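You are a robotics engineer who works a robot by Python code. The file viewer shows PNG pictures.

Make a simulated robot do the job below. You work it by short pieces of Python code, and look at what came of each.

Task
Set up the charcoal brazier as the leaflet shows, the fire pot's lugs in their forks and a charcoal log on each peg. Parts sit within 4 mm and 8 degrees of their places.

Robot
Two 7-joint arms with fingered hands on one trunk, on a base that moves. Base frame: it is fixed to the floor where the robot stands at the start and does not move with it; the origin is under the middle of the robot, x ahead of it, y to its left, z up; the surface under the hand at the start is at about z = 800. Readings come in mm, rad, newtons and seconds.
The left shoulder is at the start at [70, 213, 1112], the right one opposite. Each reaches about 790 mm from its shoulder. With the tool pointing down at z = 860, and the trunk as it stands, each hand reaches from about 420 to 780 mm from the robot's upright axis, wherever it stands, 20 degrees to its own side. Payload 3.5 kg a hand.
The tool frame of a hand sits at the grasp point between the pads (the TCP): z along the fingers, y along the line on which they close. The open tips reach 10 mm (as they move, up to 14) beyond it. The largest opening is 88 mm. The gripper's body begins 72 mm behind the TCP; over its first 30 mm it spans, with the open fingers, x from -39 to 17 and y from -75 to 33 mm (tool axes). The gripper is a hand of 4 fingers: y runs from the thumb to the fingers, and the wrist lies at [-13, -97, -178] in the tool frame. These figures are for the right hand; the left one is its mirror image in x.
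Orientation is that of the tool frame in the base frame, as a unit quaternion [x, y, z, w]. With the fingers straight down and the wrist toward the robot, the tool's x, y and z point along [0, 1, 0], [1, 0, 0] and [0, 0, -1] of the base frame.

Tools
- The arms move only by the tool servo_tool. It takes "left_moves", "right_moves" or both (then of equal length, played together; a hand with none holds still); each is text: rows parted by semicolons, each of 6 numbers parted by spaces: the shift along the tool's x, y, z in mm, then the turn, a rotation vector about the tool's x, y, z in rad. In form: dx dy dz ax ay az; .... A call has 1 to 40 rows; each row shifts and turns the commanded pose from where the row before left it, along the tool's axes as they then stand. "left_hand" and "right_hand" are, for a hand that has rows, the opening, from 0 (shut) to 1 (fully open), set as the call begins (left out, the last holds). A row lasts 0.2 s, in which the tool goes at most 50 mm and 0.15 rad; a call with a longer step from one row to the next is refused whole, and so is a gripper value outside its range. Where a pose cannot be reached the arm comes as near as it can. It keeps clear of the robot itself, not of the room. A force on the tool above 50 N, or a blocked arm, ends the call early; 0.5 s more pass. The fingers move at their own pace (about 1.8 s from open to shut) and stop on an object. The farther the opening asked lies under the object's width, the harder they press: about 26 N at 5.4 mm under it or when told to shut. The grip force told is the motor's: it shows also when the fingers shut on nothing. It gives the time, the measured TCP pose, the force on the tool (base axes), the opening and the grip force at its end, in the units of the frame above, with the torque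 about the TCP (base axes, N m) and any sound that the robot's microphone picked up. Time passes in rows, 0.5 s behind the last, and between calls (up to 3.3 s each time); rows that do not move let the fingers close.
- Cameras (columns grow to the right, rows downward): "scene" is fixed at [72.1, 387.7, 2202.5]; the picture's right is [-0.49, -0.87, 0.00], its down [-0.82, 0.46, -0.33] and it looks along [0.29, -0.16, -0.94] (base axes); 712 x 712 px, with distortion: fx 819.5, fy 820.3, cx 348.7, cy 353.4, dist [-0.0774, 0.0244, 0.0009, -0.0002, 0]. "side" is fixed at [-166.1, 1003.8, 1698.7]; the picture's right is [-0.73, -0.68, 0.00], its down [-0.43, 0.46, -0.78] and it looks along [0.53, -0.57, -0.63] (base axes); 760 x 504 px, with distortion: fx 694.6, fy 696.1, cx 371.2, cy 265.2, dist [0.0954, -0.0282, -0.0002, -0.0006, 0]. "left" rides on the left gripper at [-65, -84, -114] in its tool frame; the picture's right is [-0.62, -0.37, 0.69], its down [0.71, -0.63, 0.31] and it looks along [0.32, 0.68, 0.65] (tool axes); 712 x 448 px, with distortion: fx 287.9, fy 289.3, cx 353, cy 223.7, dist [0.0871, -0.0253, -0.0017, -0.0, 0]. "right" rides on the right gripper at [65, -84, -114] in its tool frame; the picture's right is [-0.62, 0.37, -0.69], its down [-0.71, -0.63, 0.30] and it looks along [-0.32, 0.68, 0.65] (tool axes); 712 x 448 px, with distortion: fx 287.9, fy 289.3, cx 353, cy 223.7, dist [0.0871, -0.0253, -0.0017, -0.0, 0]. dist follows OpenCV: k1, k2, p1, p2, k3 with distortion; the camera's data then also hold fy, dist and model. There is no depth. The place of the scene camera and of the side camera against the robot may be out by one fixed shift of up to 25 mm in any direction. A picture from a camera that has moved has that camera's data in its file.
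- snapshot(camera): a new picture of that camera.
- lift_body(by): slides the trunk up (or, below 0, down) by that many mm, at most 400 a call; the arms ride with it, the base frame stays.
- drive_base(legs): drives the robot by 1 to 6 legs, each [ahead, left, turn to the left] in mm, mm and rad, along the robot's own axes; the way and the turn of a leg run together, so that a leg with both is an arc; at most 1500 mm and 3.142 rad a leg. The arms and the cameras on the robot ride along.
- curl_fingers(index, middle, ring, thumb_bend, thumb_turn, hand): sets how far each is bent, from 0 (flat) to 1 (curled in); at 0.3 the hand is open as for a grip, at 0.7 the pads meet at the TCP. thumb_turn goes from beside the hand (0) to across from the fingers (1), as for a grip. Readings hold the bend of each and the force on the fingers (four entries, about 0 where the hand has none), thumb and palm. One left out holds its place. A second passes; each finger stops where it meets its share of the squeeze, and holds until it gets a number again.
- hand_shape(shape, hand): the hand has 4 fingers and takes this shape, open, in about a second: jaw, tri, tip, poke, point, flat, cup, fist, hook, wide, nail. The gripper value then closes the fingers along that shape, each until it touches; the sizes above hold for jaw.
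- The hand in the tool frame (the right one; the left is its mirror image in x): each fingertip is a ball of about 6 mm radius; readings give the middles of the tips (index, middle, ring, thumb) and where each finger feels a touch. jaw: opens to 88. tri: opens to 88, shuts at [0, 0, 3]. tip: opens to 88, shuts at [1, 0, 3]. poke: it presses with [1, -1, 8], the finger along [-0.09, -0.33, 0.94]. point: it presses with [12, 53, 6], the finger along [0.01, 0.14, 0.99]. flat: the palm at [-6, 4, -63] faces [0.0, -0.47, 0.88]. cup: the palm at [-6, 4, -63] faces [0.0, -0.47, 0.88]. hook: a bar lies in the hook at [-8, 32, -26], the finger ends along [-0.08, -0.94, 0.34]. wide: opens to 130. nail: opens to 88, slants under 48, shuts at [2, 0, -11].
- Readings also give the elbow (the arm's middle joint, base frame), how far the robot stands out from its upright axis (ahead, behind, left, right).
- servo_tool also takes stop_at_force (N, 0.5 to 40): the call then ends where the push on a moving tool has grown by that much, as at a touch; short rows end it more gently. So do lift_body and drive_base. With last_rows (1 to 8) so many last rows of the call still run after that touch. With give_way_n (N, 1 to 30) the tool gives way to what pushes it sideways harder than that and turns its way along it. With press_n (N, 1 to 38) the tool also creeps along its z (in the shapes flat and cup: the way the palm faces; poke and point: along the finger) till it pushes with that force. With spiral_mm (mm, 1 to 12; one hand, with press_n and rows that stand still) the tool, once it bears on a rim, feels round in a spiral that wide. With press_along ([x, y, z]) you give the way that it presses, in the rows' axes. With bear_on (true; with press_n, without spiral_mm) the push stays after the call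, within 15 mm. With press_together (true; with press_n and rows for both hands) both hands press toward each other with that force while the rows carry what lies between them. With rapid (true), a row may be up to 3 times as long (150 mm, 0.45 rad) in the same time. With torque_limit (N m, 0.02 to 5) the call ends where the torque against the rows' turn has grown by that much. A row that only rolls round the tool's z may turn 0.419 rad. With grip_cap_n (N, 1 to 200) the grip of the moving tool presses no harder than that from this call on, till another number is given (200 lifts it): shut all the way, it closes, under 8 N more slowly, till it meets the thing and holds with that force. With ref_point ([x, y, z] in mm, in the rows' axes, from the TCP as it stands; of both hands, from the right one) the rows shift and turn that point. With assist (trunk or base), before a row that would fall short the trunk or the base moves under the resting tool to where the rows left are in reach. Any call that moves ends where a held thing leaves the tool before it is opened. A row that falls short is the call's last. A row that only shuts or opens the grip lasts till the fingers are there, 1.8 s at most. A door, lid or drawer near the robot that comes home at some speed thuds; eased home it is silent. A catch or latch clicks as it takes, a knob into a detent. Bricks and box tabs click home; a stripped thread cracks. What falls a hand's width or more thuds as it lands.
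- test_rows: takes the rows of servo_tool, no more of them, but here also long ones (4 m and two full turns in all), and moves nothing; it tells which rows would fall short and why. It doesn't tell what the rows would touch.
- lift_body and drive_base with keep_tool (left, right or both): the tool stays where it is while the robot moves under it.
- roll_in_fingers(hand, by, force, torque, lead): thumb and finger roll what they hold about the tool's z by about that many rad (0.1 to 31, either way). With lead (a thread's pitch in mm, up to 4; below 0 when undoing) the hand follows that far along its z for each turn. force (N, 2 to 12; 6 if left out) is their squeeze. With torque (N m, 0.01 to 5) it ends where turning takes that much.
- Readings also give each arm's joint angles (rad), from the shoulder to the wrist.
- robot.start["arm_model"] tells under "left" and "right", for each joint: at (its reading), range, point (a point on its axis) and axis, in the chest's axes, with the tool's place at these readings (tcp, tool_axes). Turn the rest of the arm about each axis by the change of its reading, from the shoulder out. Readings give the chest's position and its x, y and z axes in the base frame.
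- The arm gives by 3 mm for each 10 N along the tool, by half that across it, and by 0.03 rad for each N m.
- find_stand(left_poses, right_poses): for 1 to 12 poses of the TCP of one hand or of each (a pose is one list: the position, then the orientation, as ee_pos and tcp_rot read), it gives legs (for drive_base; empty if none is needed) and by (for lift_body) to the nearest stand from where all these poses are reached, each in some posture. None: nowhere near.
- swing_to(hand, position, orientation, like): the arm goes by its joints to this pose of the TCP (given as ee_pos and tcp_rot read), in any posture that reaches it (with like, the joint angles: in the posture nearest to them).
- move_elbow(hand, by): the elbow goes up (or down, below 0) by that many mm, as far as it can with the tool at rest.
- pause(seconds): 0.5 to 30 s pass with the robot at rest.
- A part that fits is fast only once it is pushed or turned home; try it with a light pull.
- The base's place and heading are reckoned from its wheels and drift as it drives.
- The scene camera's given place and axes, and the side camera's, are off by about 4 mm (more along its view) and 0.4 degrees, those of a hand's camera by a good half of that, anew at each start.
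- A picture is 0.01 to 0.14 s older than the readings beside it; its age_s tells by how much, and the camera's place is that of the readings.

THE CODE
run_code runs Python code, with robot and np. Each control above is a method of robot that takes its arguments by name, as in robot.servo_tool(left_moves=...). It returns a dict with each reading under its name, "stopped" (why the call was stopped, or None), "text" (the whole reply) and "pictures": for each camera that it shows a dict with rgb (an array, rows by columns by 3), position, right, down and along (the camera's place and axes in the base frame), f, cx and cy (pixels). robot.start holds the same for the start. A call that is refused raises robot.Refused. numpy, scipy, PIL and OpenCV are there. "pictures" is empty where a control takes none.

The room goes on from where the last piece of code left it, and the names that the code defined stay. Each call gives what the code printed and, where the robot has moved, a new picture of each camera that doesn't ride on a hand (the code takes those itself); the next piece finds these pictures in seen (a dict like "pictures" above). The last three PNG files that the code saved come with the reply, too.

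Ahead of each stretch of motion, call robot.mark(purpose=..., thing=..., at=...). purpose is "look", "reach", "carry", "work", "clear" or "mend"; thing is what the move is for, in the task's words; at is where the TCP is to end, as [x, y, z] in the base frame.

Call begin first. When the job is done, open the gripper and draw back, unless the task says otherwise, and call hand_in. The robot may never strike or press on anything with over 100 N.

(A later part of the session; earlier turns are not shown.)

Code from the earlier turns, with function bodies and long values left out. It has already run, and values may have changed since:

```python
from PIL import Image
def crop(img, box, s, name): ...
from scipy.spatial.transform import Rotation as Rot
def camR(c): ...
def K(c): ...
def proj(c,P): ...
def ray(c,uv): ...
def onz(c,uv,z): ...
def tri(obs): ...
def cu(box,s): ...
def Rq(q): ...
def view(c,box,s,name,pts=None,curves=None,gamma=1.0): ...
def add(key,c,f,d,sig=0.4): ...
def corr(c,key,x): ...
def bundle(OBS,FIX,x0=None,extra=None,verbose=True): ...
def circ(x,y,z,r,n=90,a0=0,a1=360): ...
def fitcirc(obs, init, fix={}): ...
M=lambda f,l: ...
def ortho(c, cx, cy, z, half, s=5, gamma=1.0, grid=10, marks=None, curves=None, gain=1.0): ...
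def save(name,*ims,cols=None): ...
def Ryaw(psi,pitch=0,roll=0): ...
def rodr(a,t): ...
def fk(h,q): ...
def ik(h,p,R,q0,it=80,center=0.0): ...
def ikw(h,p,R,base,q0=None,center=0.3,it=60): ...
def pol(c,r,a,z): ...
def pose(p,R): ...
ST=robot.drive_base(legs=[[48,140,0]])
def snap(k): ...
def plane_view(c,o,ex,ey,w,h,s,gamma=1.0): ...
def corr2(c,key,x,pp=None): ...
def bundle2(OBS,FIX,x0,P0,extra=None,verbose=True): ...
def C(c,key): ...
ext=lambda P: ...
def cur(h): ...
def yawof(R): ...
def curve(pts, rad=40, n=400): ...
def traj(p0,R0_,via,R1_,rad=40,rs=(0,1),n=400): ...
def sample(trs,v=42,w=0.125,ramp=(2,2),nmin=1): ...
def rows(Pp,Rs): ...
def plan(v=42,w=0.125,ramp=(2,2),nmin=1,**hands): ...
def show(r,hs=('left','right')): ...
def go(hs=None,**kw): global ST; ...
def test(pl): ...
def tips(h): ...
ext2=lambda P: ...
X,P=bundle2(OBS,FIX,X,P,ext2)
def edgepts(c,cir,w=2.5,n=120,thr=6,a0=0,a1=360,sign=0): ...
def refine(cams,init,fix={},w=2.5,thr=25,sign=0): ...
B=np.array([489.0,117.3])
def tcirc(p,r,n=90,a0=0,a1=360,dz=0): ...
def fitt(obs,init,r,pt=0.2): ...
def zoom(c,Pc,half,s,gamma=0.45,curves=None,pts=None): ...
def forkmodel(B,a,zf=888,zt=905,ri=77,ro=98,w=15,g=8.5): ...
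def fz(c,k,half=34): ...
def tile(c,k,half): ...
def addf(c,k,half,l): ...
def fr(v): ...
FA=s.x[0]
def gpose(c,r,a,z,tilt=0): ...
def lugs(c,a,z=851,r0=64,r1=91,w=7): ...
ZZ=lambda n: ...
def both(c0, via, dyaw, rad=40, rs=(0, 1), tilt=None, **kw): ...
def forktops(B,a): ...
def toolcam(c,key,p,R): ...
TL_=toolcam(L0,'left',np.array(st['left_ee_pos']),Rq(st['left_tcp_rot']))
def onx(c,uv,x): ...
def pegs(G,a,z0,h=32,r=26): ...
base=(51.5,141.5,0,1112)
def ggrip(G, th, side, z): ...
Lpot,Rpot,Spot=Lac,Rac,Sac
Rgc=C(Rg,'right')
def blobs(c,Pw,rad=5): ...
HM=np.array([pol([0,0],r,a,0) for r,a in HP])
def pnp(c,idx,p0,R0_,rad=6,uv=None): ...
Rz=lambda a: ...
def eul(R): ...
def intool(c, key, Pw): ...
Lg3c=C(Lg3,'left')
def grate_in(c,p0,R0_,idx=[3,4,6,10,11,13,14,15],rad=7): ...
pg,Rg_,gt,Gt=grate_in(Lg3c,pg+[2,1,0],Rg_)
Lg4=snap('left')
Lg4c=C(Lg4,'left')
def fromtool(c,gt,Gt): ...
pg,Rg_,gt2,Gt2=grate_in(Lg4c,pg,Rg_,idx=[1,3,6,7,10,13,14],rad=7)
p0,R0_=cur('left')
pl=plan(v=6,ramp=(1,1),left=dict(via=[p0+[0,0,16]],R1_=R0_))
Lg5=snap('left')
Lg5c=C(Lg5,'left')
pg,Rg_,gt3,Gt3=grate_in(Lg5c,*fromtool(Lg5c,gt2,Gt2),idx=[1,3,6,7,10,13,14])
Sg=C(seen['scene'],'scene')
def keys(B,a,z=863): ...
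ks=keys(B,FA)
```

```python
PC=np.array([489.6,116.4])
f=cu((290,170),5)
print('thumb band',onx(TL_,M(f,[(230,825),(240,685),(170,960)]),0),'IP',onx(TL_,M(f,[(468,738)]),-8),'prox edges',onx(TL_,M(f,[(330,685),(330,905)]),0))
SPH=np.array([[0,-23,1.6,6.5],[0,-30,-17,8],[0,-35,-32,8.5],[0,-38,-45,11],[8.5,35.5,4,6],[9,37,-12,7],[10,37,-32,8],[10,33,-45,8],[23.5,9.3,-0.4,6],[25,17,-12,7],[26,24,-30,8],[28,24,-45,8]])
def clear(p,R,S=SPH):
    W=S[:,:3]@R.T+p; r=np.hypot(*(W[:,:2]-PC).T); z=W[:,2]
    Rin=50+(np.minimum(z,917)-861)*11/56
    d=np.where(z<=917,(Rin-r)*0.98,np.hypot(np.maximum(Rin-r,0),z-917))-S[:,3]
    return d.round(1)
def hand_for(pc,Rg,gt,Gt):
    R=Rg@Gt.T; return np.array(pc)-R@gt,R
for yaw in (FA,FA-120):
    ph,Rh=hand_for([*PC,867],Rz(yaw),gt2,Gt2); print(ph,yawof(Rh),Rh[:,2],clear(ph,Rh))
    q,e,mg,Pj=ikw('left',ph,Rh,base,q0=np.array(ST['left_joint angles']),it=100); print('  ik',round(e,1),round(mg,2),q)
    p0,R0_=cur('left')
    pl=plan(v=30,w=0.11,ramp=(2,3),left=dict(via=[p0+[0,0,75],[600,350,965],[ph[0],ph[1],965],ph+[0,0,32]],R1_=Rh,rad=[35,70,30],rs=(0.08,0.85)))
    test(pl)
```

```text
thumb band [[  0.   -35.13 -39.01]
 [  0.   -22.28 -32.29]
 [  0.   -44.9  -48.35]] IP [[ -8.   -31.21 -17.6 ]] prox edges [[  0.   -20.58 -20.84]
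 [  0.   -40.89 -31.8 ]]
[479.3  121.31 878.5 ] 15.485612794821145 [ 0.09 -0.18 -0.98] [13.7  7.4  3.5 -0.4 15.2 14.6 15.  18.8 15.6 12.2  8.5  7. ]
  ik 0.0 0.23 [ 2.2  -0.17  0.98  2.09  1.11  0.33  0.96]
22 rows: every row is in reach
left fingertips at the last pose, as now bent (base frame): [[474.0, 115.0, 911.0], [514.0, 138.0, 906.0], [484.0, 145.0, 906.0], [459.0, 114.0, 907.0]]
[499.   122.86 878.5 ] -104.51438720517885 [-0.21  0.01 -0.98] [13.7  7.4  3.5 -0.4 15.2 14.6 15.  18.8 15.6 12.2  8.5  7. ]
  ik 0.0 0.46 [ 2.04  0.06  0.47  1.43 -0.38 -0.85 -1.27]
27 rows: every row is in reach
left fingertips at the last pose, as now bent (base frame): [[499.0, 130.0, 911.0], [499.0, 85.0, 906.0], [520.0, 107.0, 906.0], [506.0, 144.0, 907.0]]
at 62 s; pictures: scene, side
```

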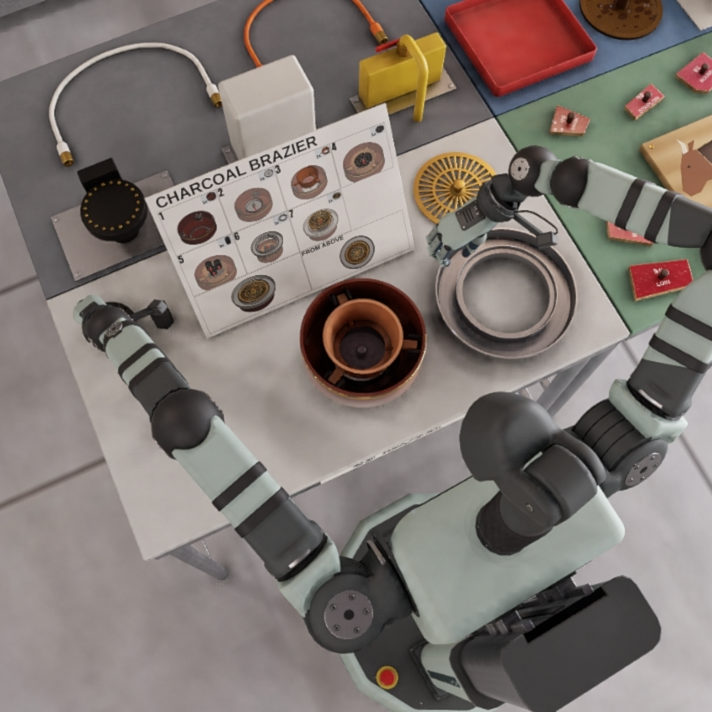

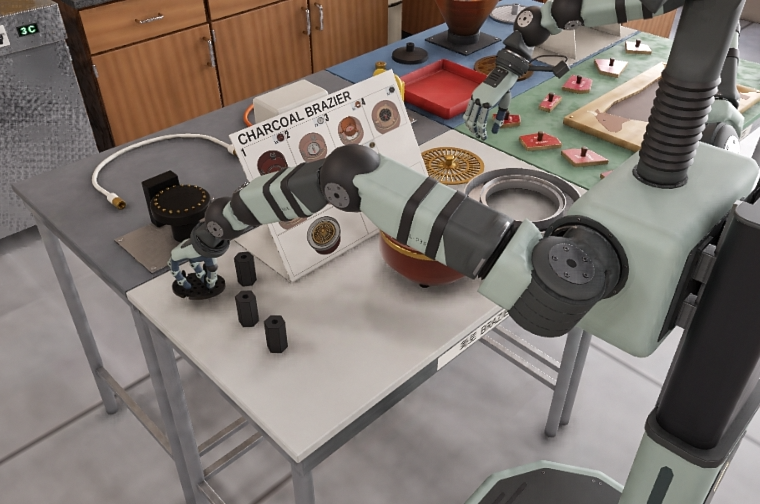

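```python
def tiltR(az,deg): # top leans toward azimuth az
    return Rot.from_rotvec(np.radians(deg)*np.array([-np.sin(np.radians(az)),np.cos(np.radians(az)),0])).as_matrix()
RGT=tiltR(-2,2.5)@Rz(FA)
ph,Rh=hand_for([*PC,868.5],RGT,gt2,Gt2); print(ph,clear(ph,Rh))
p0,R0_=cur('left')
pl=plan(v=27,w=0.11,ramp=(2,3),left=dict(via=[p0+[0,0,75],[600,350,965],[ph[0],ph[1],965],ph+[0,0,27]],R1_=Rh,rad=[35,70,30],rs=(0.08,0.85)))
robot.mark(purpose='carry',thing='grate',at=list(ph))
go(**pl)
Lh=snap('left'); Rh_=snap('right'); Lhc=C(Lh,'left'); Rhc=C(Rh_,'right')
pg,Rg_=fromtool(Lhc,gt2,Gt2); print(pg,eul(Rg_))
def gcurves(pg,Rg): return [circ(0,0,0,47.5)@Rg.T+pg]+[np.array([pol([0,0],r,a+120*k,0) for r,a in((47.5,-6.2),(40.3,-5.5),(40.3,5.5),(47.5,6.2))])@Rg.T+pg for k in range(3)]
view(Lhc,(270,130,600,448),4,'a.png',gamma=0.55,pts=HM@Rg_.T+pg,curves=gcurves(pg,Rg_)+[circ(*PC,917,65.6)]+keys(PC,FA,861))
Image.fromarray(zoom(Rhc,[*PC,900],70,9,0.55,curves=gcurves(pg,Rg_)+[circ(*PC,917,65.6)]+keys(PC,FA,861))).save('b.png')
```

```text
[479.81 121.3  880.45] [14.7  9.2  6.   3.4 15.1 14.1 14.2 18.  16.1 12.5  8.7  7.1]
t 64.5 stopped: stopped in row 12 (left hand): the held thing left the tool; the commanded pose is now the measured one
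  left [618.1 361.9 959.9] yaw 16.2 z-axis [ 0.03 -0.07 -1.  ] F [-0.7, 0.1, -0.7] M [0.0, -0.02, -0.02] w 6.4 gf 18.8 ff [0.0, 0.0, 0.0, 0.1, 0.1, 0.0]
    tips [[-3.2, -6.1, -0.2], [8.6, 12.3, 1.2], [22.8, 5.2, -0.1], [3.4, -2.2, -1.8]] q [2.564, 0.112, 0.127, 1.874, 0.265, -0.033, 0.199]
  > left joints allow a turn about the tool's z of: [2.094, -2.443]
  > stopped in row 12 (left hand): the held thing left the tool; the commanded pose is now the measured one
[626.53 357.05 948.24] [-3.58  4.17  6.26]
at 65 s; pictures: scene, side, a.png, z.png, b.png
```

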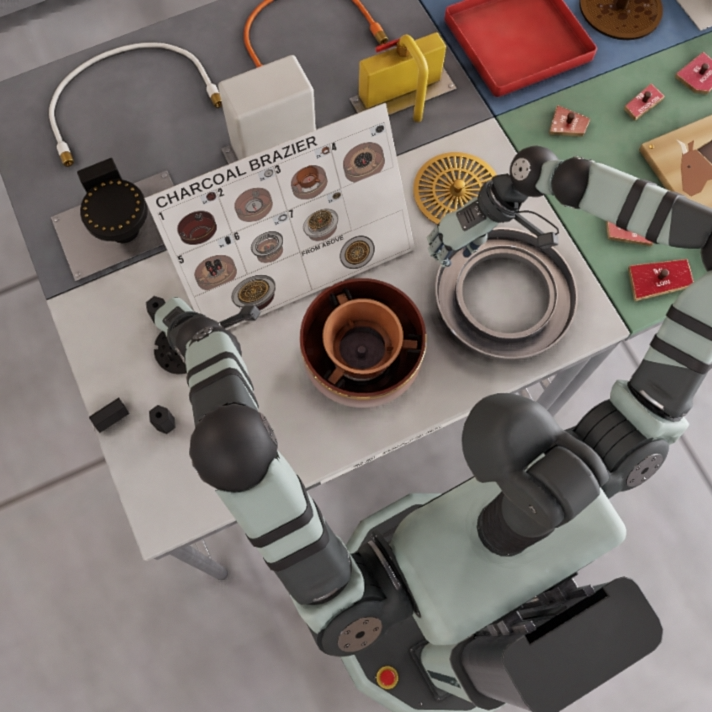

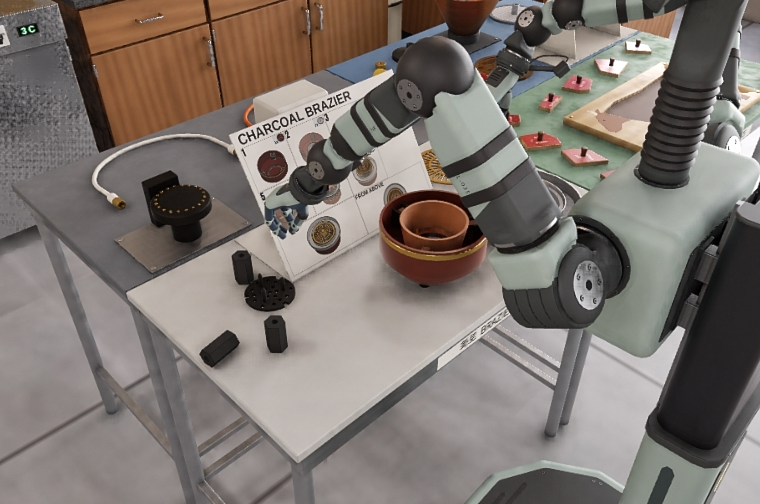

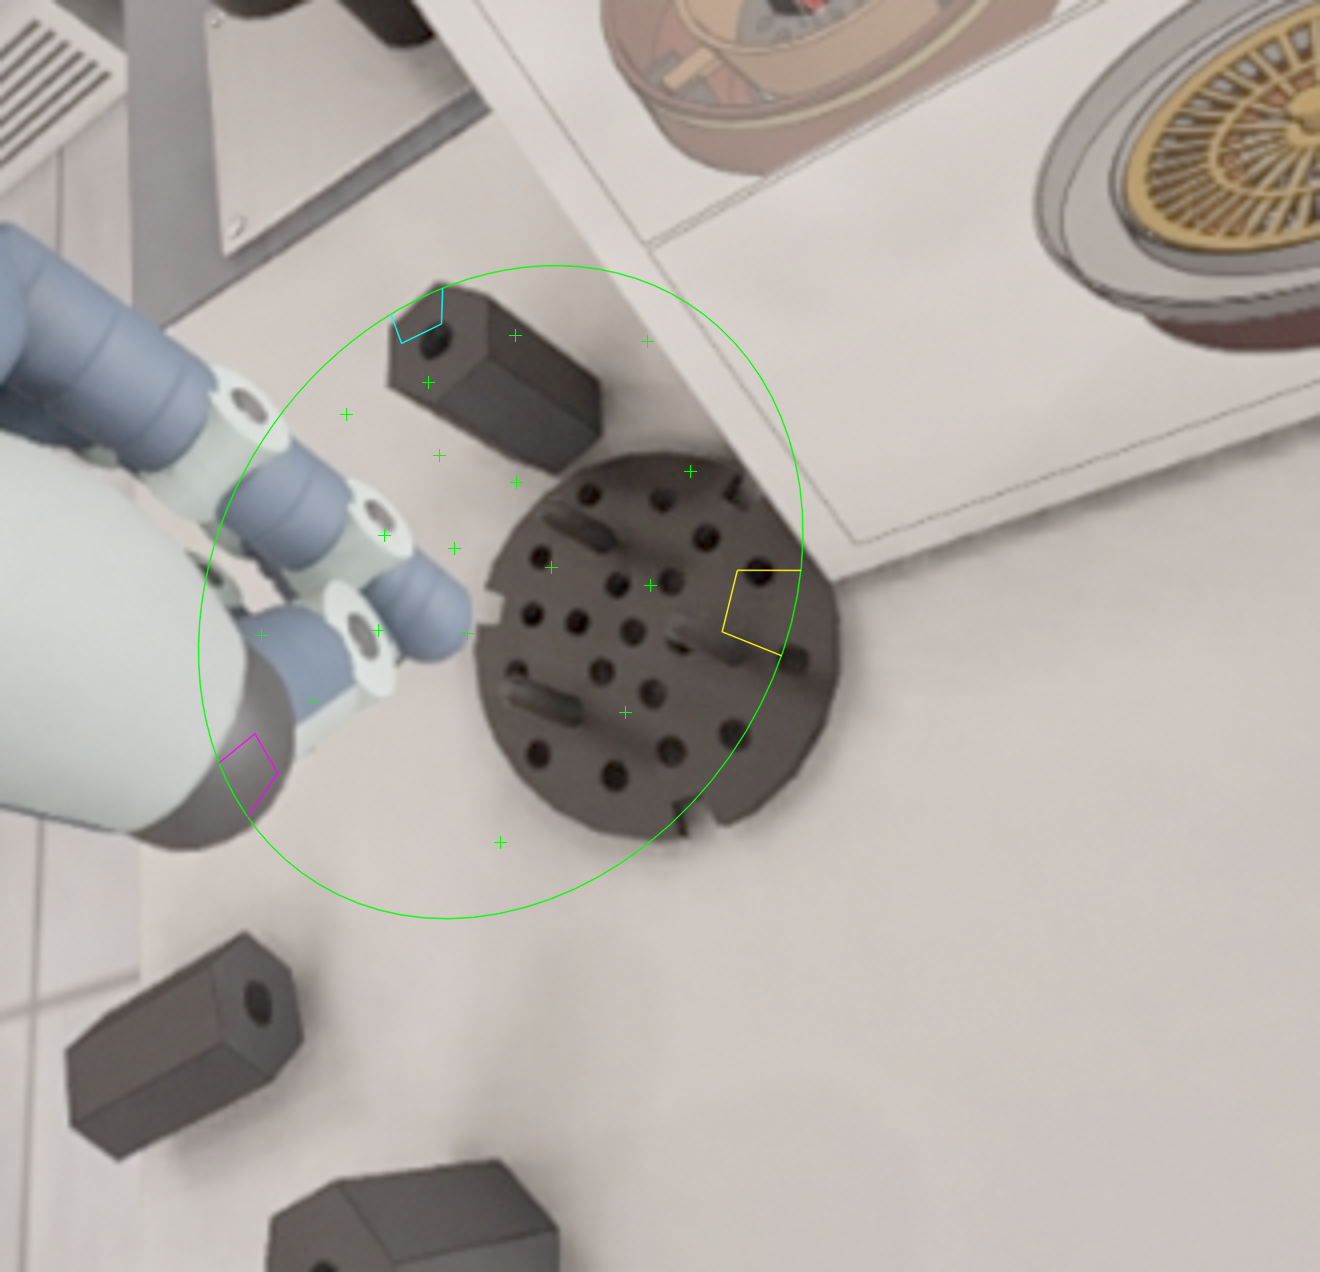

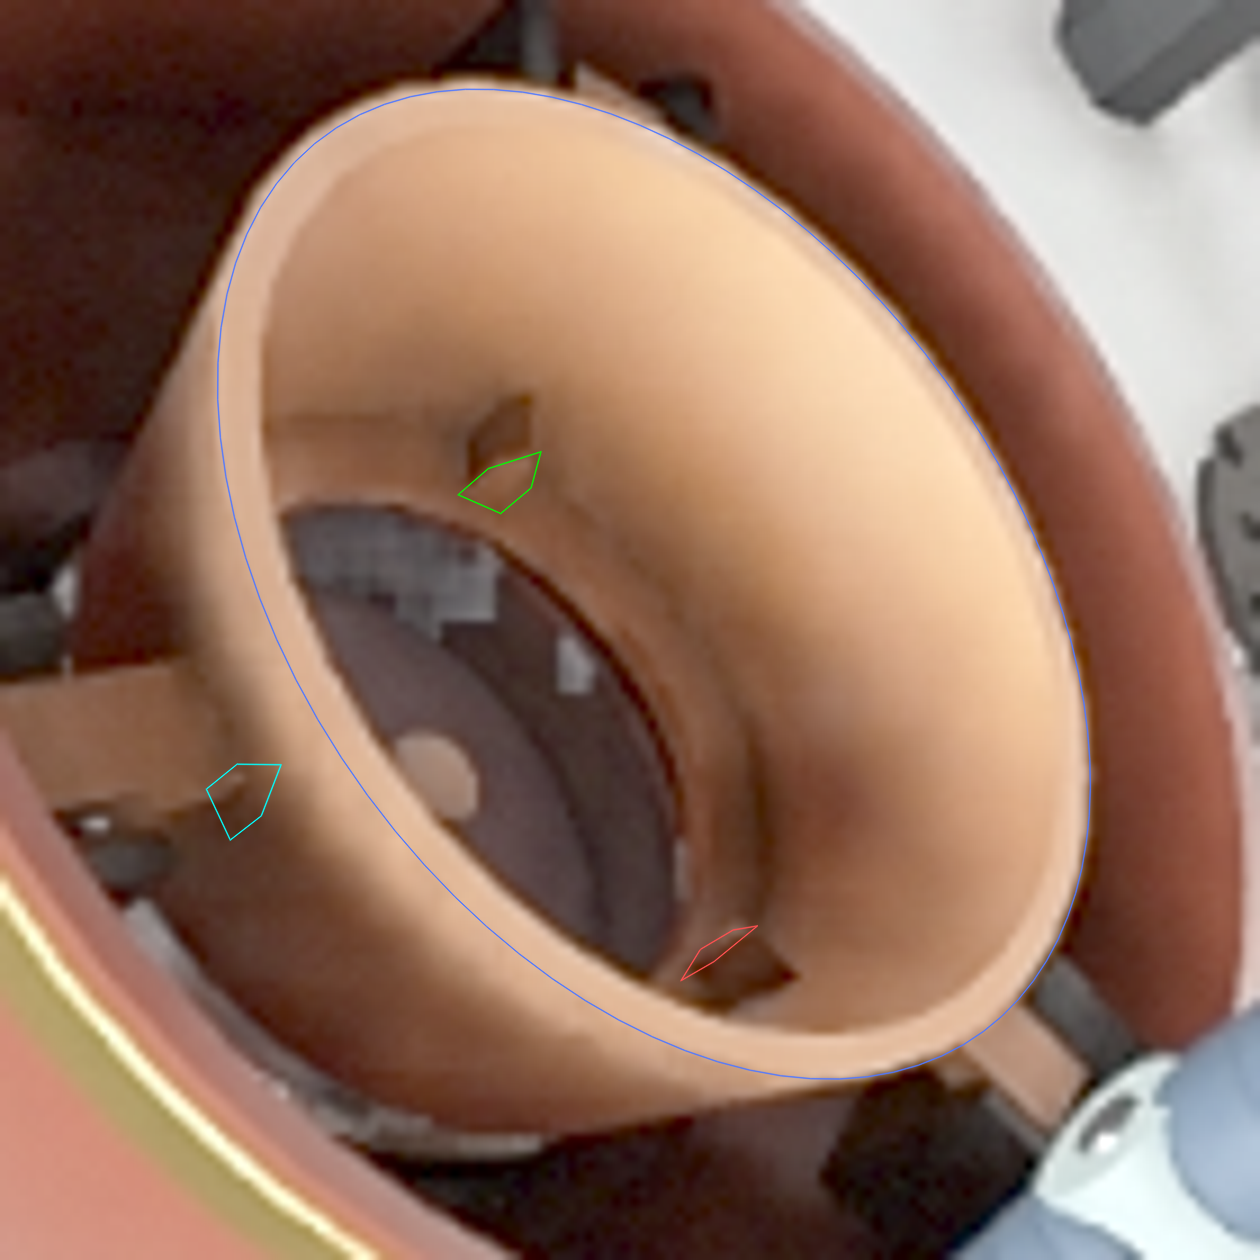

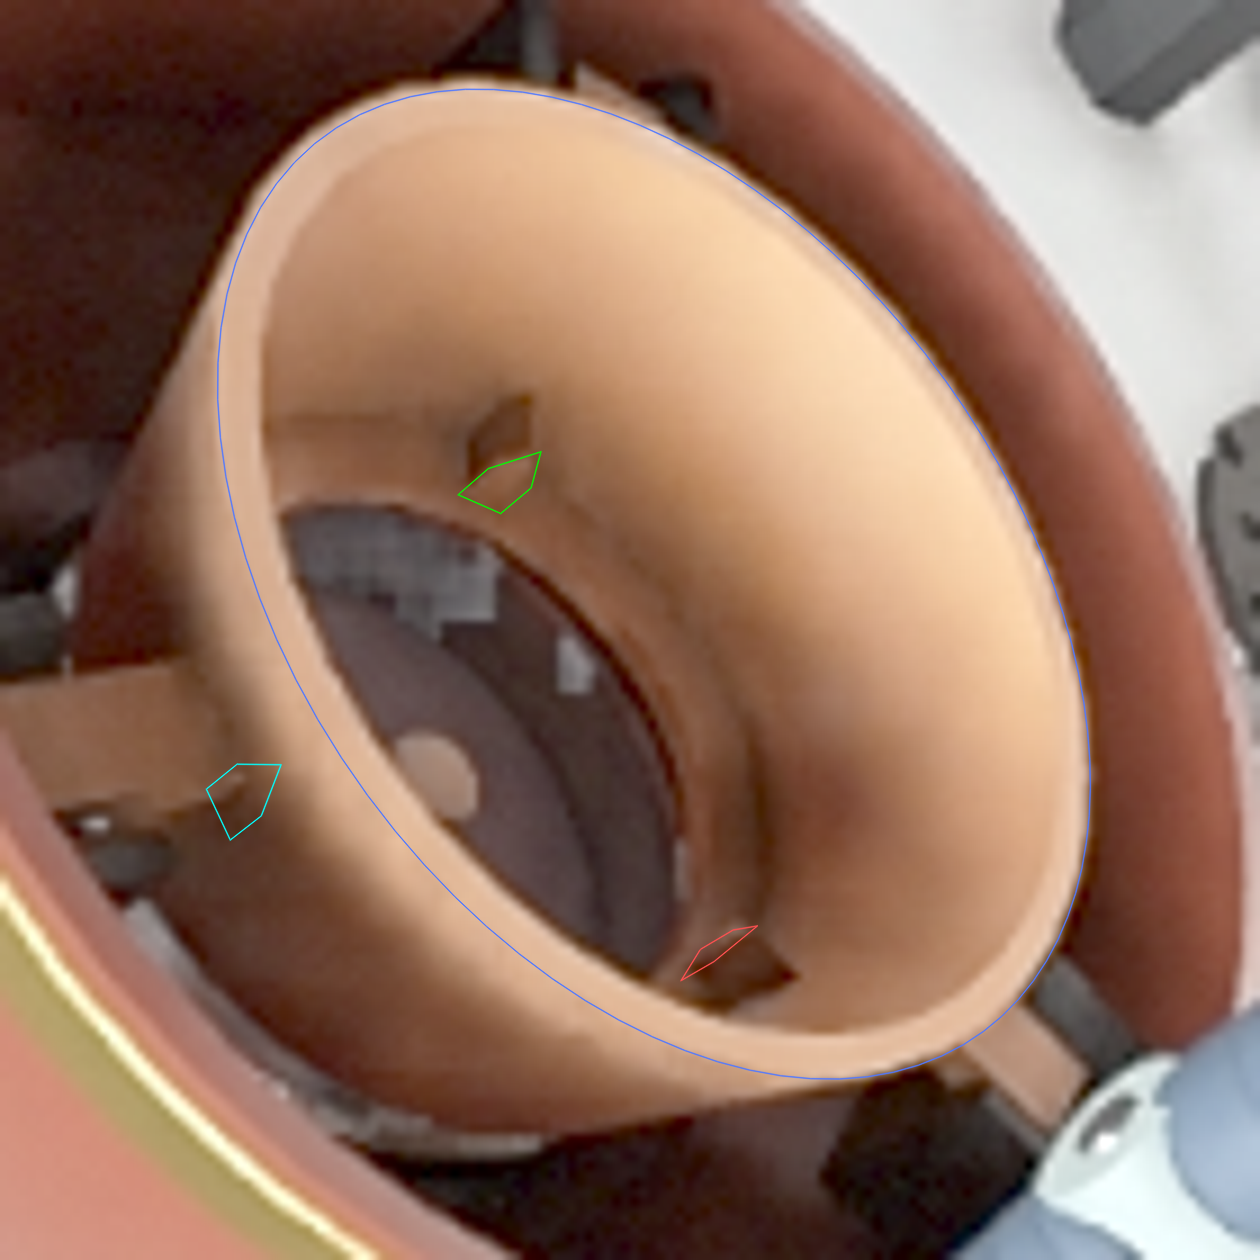

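```python
print(ST['text'])
Lh=snap('left'); Lhc=C(Lh,'left'); Sh=snap('scene'); Dh=snap('side'); Shc=C(Sh,'scene'); Dhc=C(Dh,'side')
gl=[P[k] for k in('g02','g03','g12','hub','TL','log1','log3')]
view(Lhc,(250,60,650,448),3.5,'a.png',gamma=0.6,pts=gl)
view(Dhc,(170,220,330,380),8,'b.png',gamma=0.6,pts=gl)
view(Shc,(70,270,250,450),7,'c.png',gamma=0.6,pts=gl)
```

```text
clock: 64.5
left_ee_pos: [618.1, 361.9, 959.9]
left_tcp_rot: [0.6, 0.799, -0.022, 0.032]
left_ft_force: [-0.7, 0.1, -0.7]
left_moment: [0.0, -0.02, -0.02]
left_grip_width: 6.4
left_finger_force: 18.8
left_shape: jaw
left_bend: [0.73, 0.66, 0.71, 0.67, 1.0]
left_finger forces: [0.0, 0.0, 0.0, 0.1, 0.1, 0.0]
left_fingertips: [[-3.2, -6.1, -0.2], [8.6, 12.3, 1.2], [22.8, 5.2, -0.1], [3.4, -2.2, -1.8]]
left_joint angles: [2.564, 0.112, 0.127, 1.874, 0.265, -0.033, 0.199]
left_elbow: [305.5, 386.6, 1343.3]
right_ee_pos: [499.0, -53.1, 1029.1]
right_tcp_rot: [0.086, 0.996, 0.002, 0.001]
right_ft_force: [0.4, -0.5, -0.4]
right_moment: [0.0, 0.04, -0.01]
right_grip_width: 21.7
right_finger_force: 0.1
right_shape: jaw
right_bend: [0.61, 0.59, 0.59, 0.6, 1.0]
right_finger forces: [0.1, 0.0, 0.0, 0.0, 0.0, 0.0]
right_fingertips: [[4.3, 17.0, 2.7], [-9.2, 16.5, 4.7], [-23.7, 17.8, 0.5], [0.2, -18.2, 3.5]]
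right_joint angles: [2.724, 0.733, 0.377, 1.888, 0.251, -0.833, -1.555]
right_elbow: [235.9, -259.0, 1309.3]
left joints allow a turn about the tool's z of: [2.094, -2.443]
trunk travel left (down, up): [-675.0, 165.0]
robot x, y, heading: [50.9, 140.0, 0.001]
stands out: [613.0, 265.0, 295.0, 479.0]
chest position: [54.2, 142.0, 1111.3]
chest axes: [[1.0, 0.0011, -0.004], [-0.0011, 1.0, 0.0], [0.004, 0.0, 1.0]]
stopped in row 12 (left hand): the held thing left the tool; the commanded pose is now the measured one
at 65 s; pictures: a.png, b.png, c.png
```

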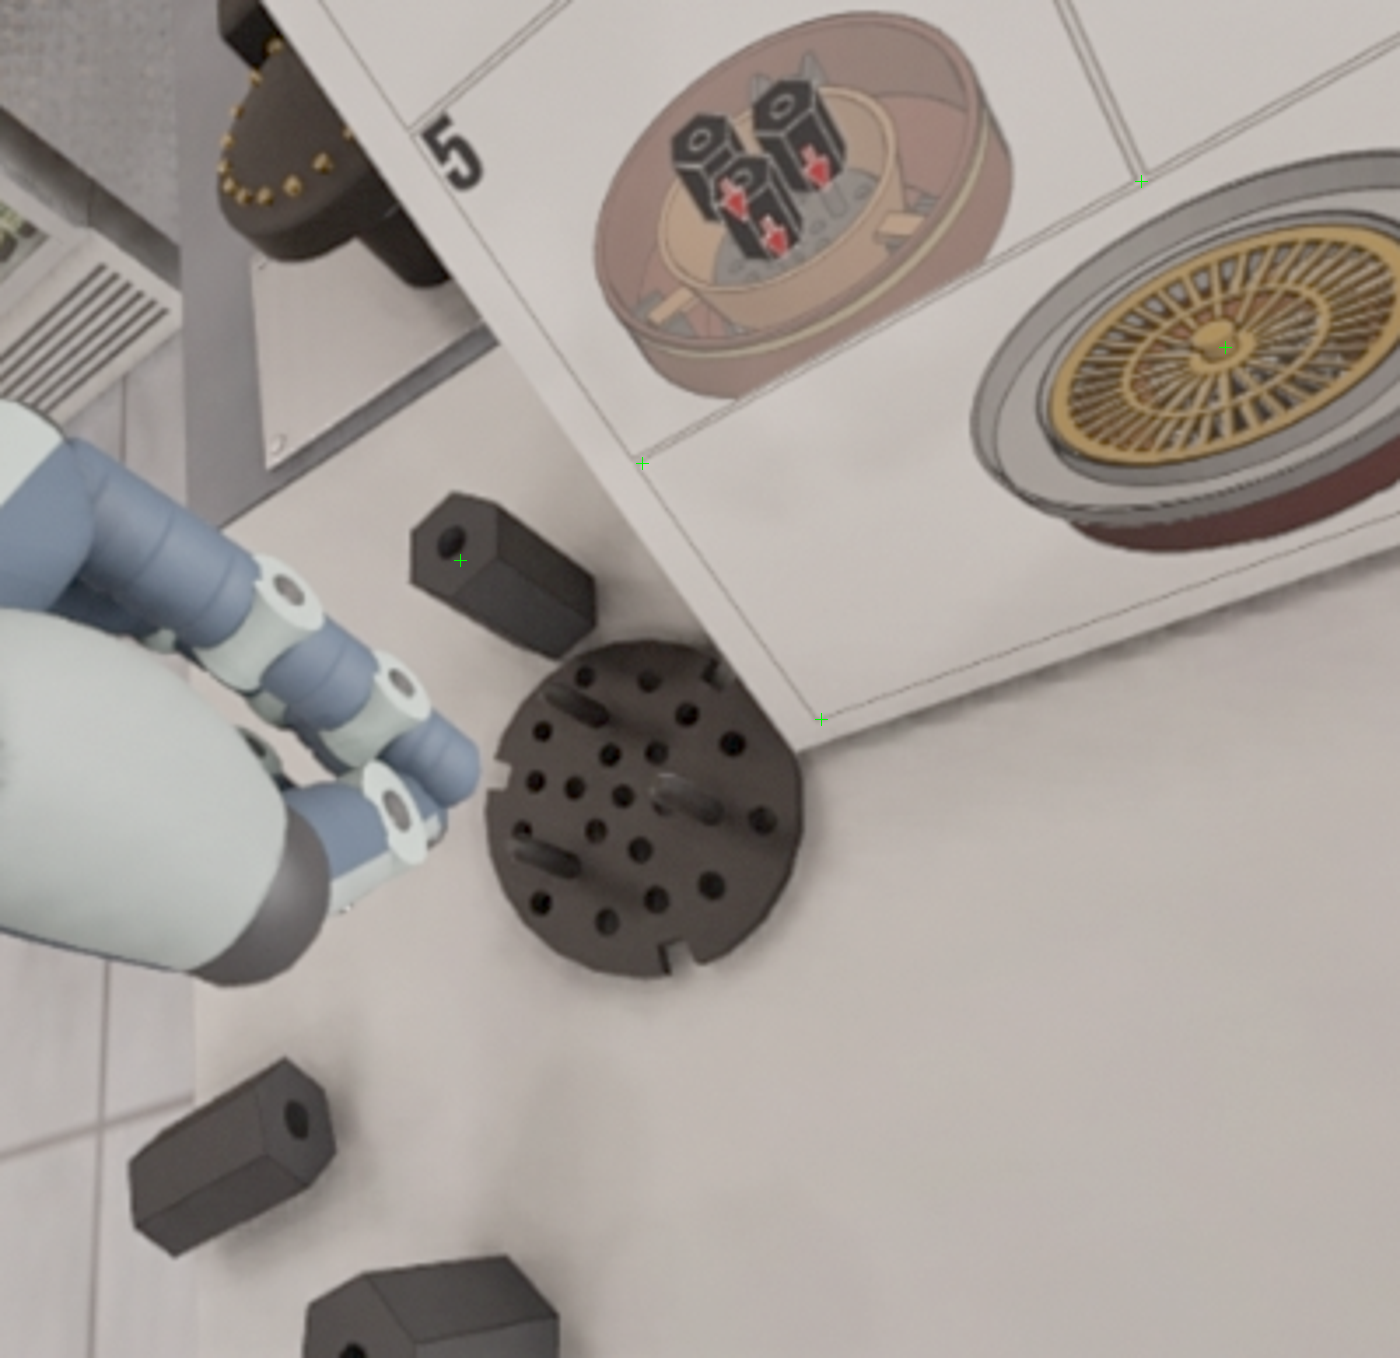

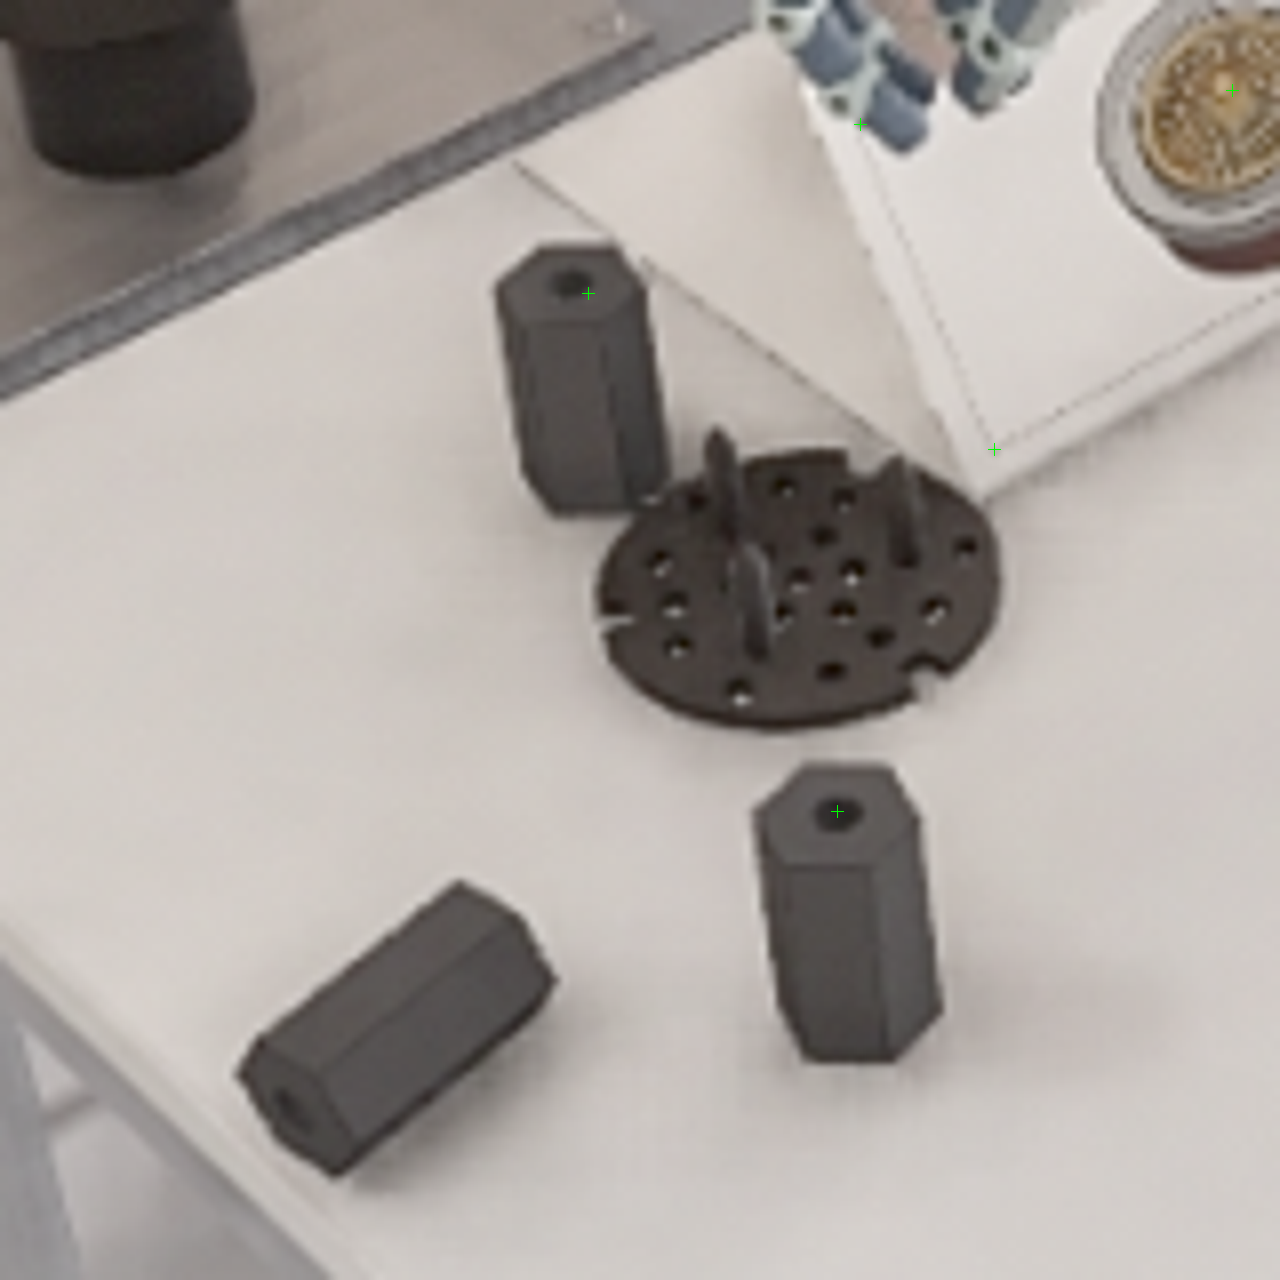

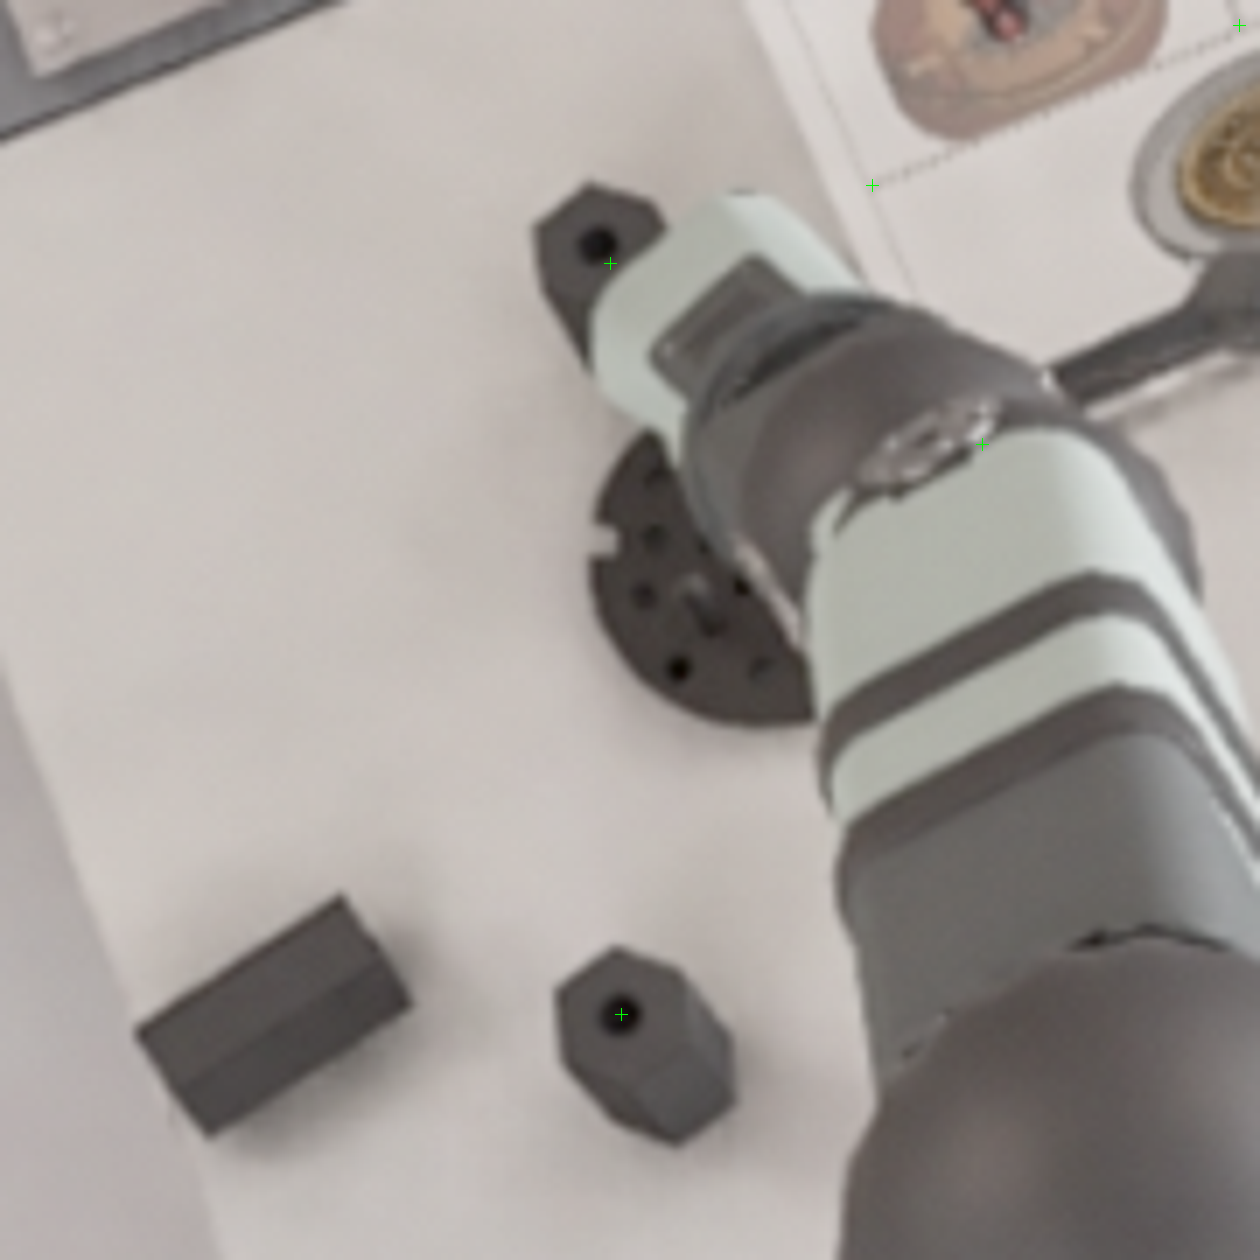

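```python
f=cu((250,60),3.5)
uv=M(f,[(623,796),(610,754),(657,752),(574,788),(596,830),(640,849),(536,781),(543,731),(585,677),(649,680),(687,714),(733,743),(762,820),(712,885),(657,899),(607,922),(541,903)])
W=onz(Lhc,uv,808.3); c_=W[0,:2]
print(c_); print(np.c_[np.hypot(*(W[:,:2]-c_).T),np.degrees(np.arctan2(W[:,1]-c_[1],W[:,0]-c_[0]))].T)
print('leaflet check',onz(Lhc,f(820,719),814.5),P['g03'],onz(Lhc,f(639,460),P['g02'][2]),P['g02'])
print('log1',tri([(Lhc,f(451,542)),(Dhc,cu((170,220),8)(570,284)),(Shc,cu((70,270),7)(597,244))]))
print('centre hole side',onz(Dhc,cu((170,220),8)(800,578),808.3))
print('leaflet corner',onz(Dhc,cu((170,220),8)(985,497),804),onz(Lhc,f(800,750),806))
save('a.png',ortho(Lhc,733,397,862.9,28,12,0.5,grid=5),ortho(Lhc,*c_,808.3,84,4,0.5))
```

```text
[662.98 393.83]
[[   0.     13.39   16.3    16.42   12.89   15.93   30.16   35.17   40.15   35.44   30.3    35.43   40.21   35.25   30.07   35.26   40.34]
 [   0.     -1.93  -61.26   59.02  117.79  178.61   58.54   31.57   -1.33  -34.05  -61.48  -88.15 -121.36 -154.08  179.08  151.55  118.69]]
leaflet check [[658.16 334.06 814.5 ]] [657.76 333.79 814.54] [[702.12 330.81 889.36]] [700.78 330.39 889.36]
log1 (array([732.71, 397.13, 863.4 ]), [array([0.45, 0.56]), array([-0.17, -0.26]), array([-0.07, -0.07])])
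centre hole side [[662.45 392.64 808.3 ]]
leaflet corner [[655.98 339.6  804.  ]] [[656.02 343.64 806.  ]]
at 65 s; pictures: a.png
```

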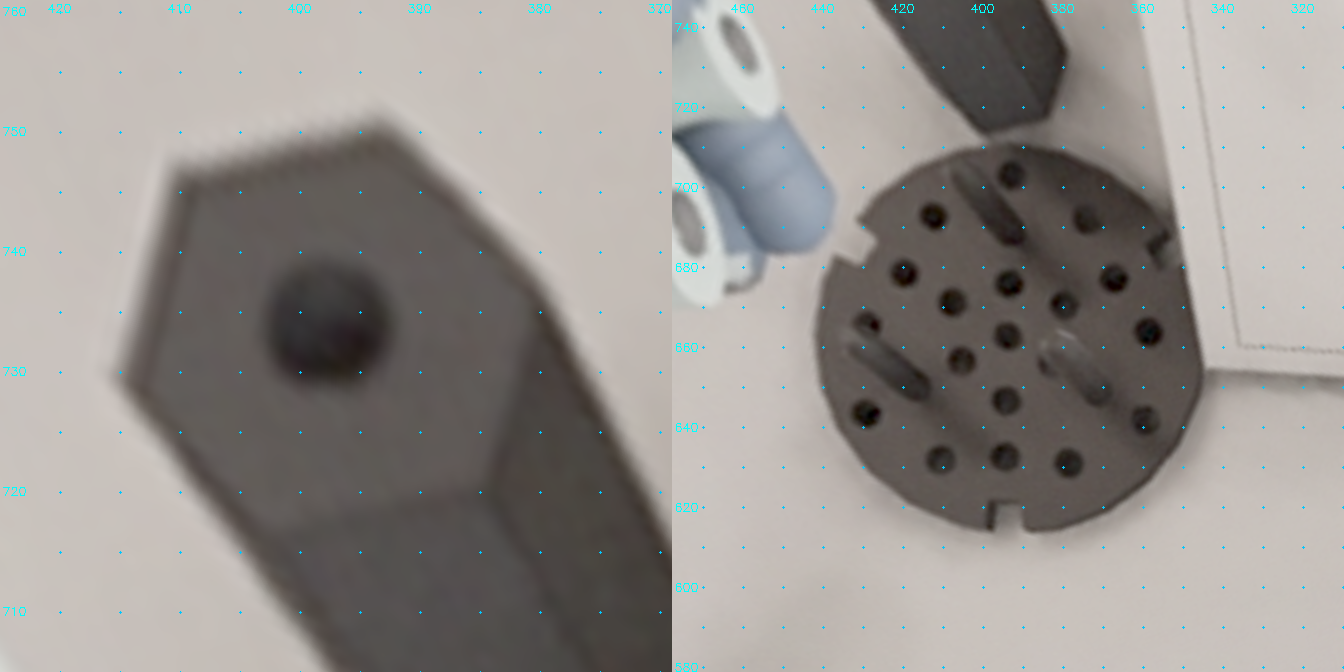

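```python
G=np.array([662.3,393.3]); GA=58.7; LOG1=np.array([732.7,397.1])
def ggrip2(G,th,ztop,beta=7):
    R=Ryaw(th-8.5,roll=beta); mid=pol(G,13,th-90,ztop+6)
    return mid-R@np.array([4.5,0,3.0]),R
gp,RG_=ggrip2(G,GA-30,808.3); print(gp,RG_[:,2])
pl=plan(v=22,ramp=(2,3),left=dict(via=[gp+[0,0,95],gp+[0,0,48]],R1_=RG_,rad=35,rs=(0,0.8)))
test(pl)
robot.mark(purpose='mend',thing='grate',at=list(gp))
go(**pl,left_hand=0.69,grip_cap_n=200)
Lg=snap('left'); Lgc=C(Lg,'left')
pg,Rg_=np.r_[G,808.3],Rz(GA)
view(Lgc,(290,130,590,420),4.5,'a.png',curves=pegs(G,GA,808.3)+[circ(*G,808.3,47.5)],pts=np.r_[HM@Rg_.T+pg,[[*LOG1,862.9]]],gamma=0.55)
```

```text
[670.21 377.36 816.73] [-0.04  0.11 -0.99]
8 rows: every row is in reach
left fingertips at the last pose, as now bent (base frame): [[668.0, 373.0, 864.0], [679.0, 390.0, 864.0], [668.0, 401.0, 869.0], [665.0, 380.0, 866.0]]
t 66.8 stopped: None
  left [670.7 377.1 864.8] yaw 20.0 z-axis [-0.04  0.11 -0.99] F [-0.5, 0.0, -0.1] M [0.01, 0.0, 0.04] w 61.2 gf 0.0 ff [0.0, 0.0, 0.0, 0.1, 0.1, 0.1]
    tips [[-5.1, 36.1, 4.3], [8.7, 36.6, 2.8], [22.9, 37.0, 0.6], [0.1, -37.1, 2.6]] q [2.176, -0.051, 0.091, 1.515, 0.389, -0.079, 0.241]
  > left joints allow a turn about the tool's z of: [1.92, -1.396]
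at 67 s; pictures: scene, side, a.png
```

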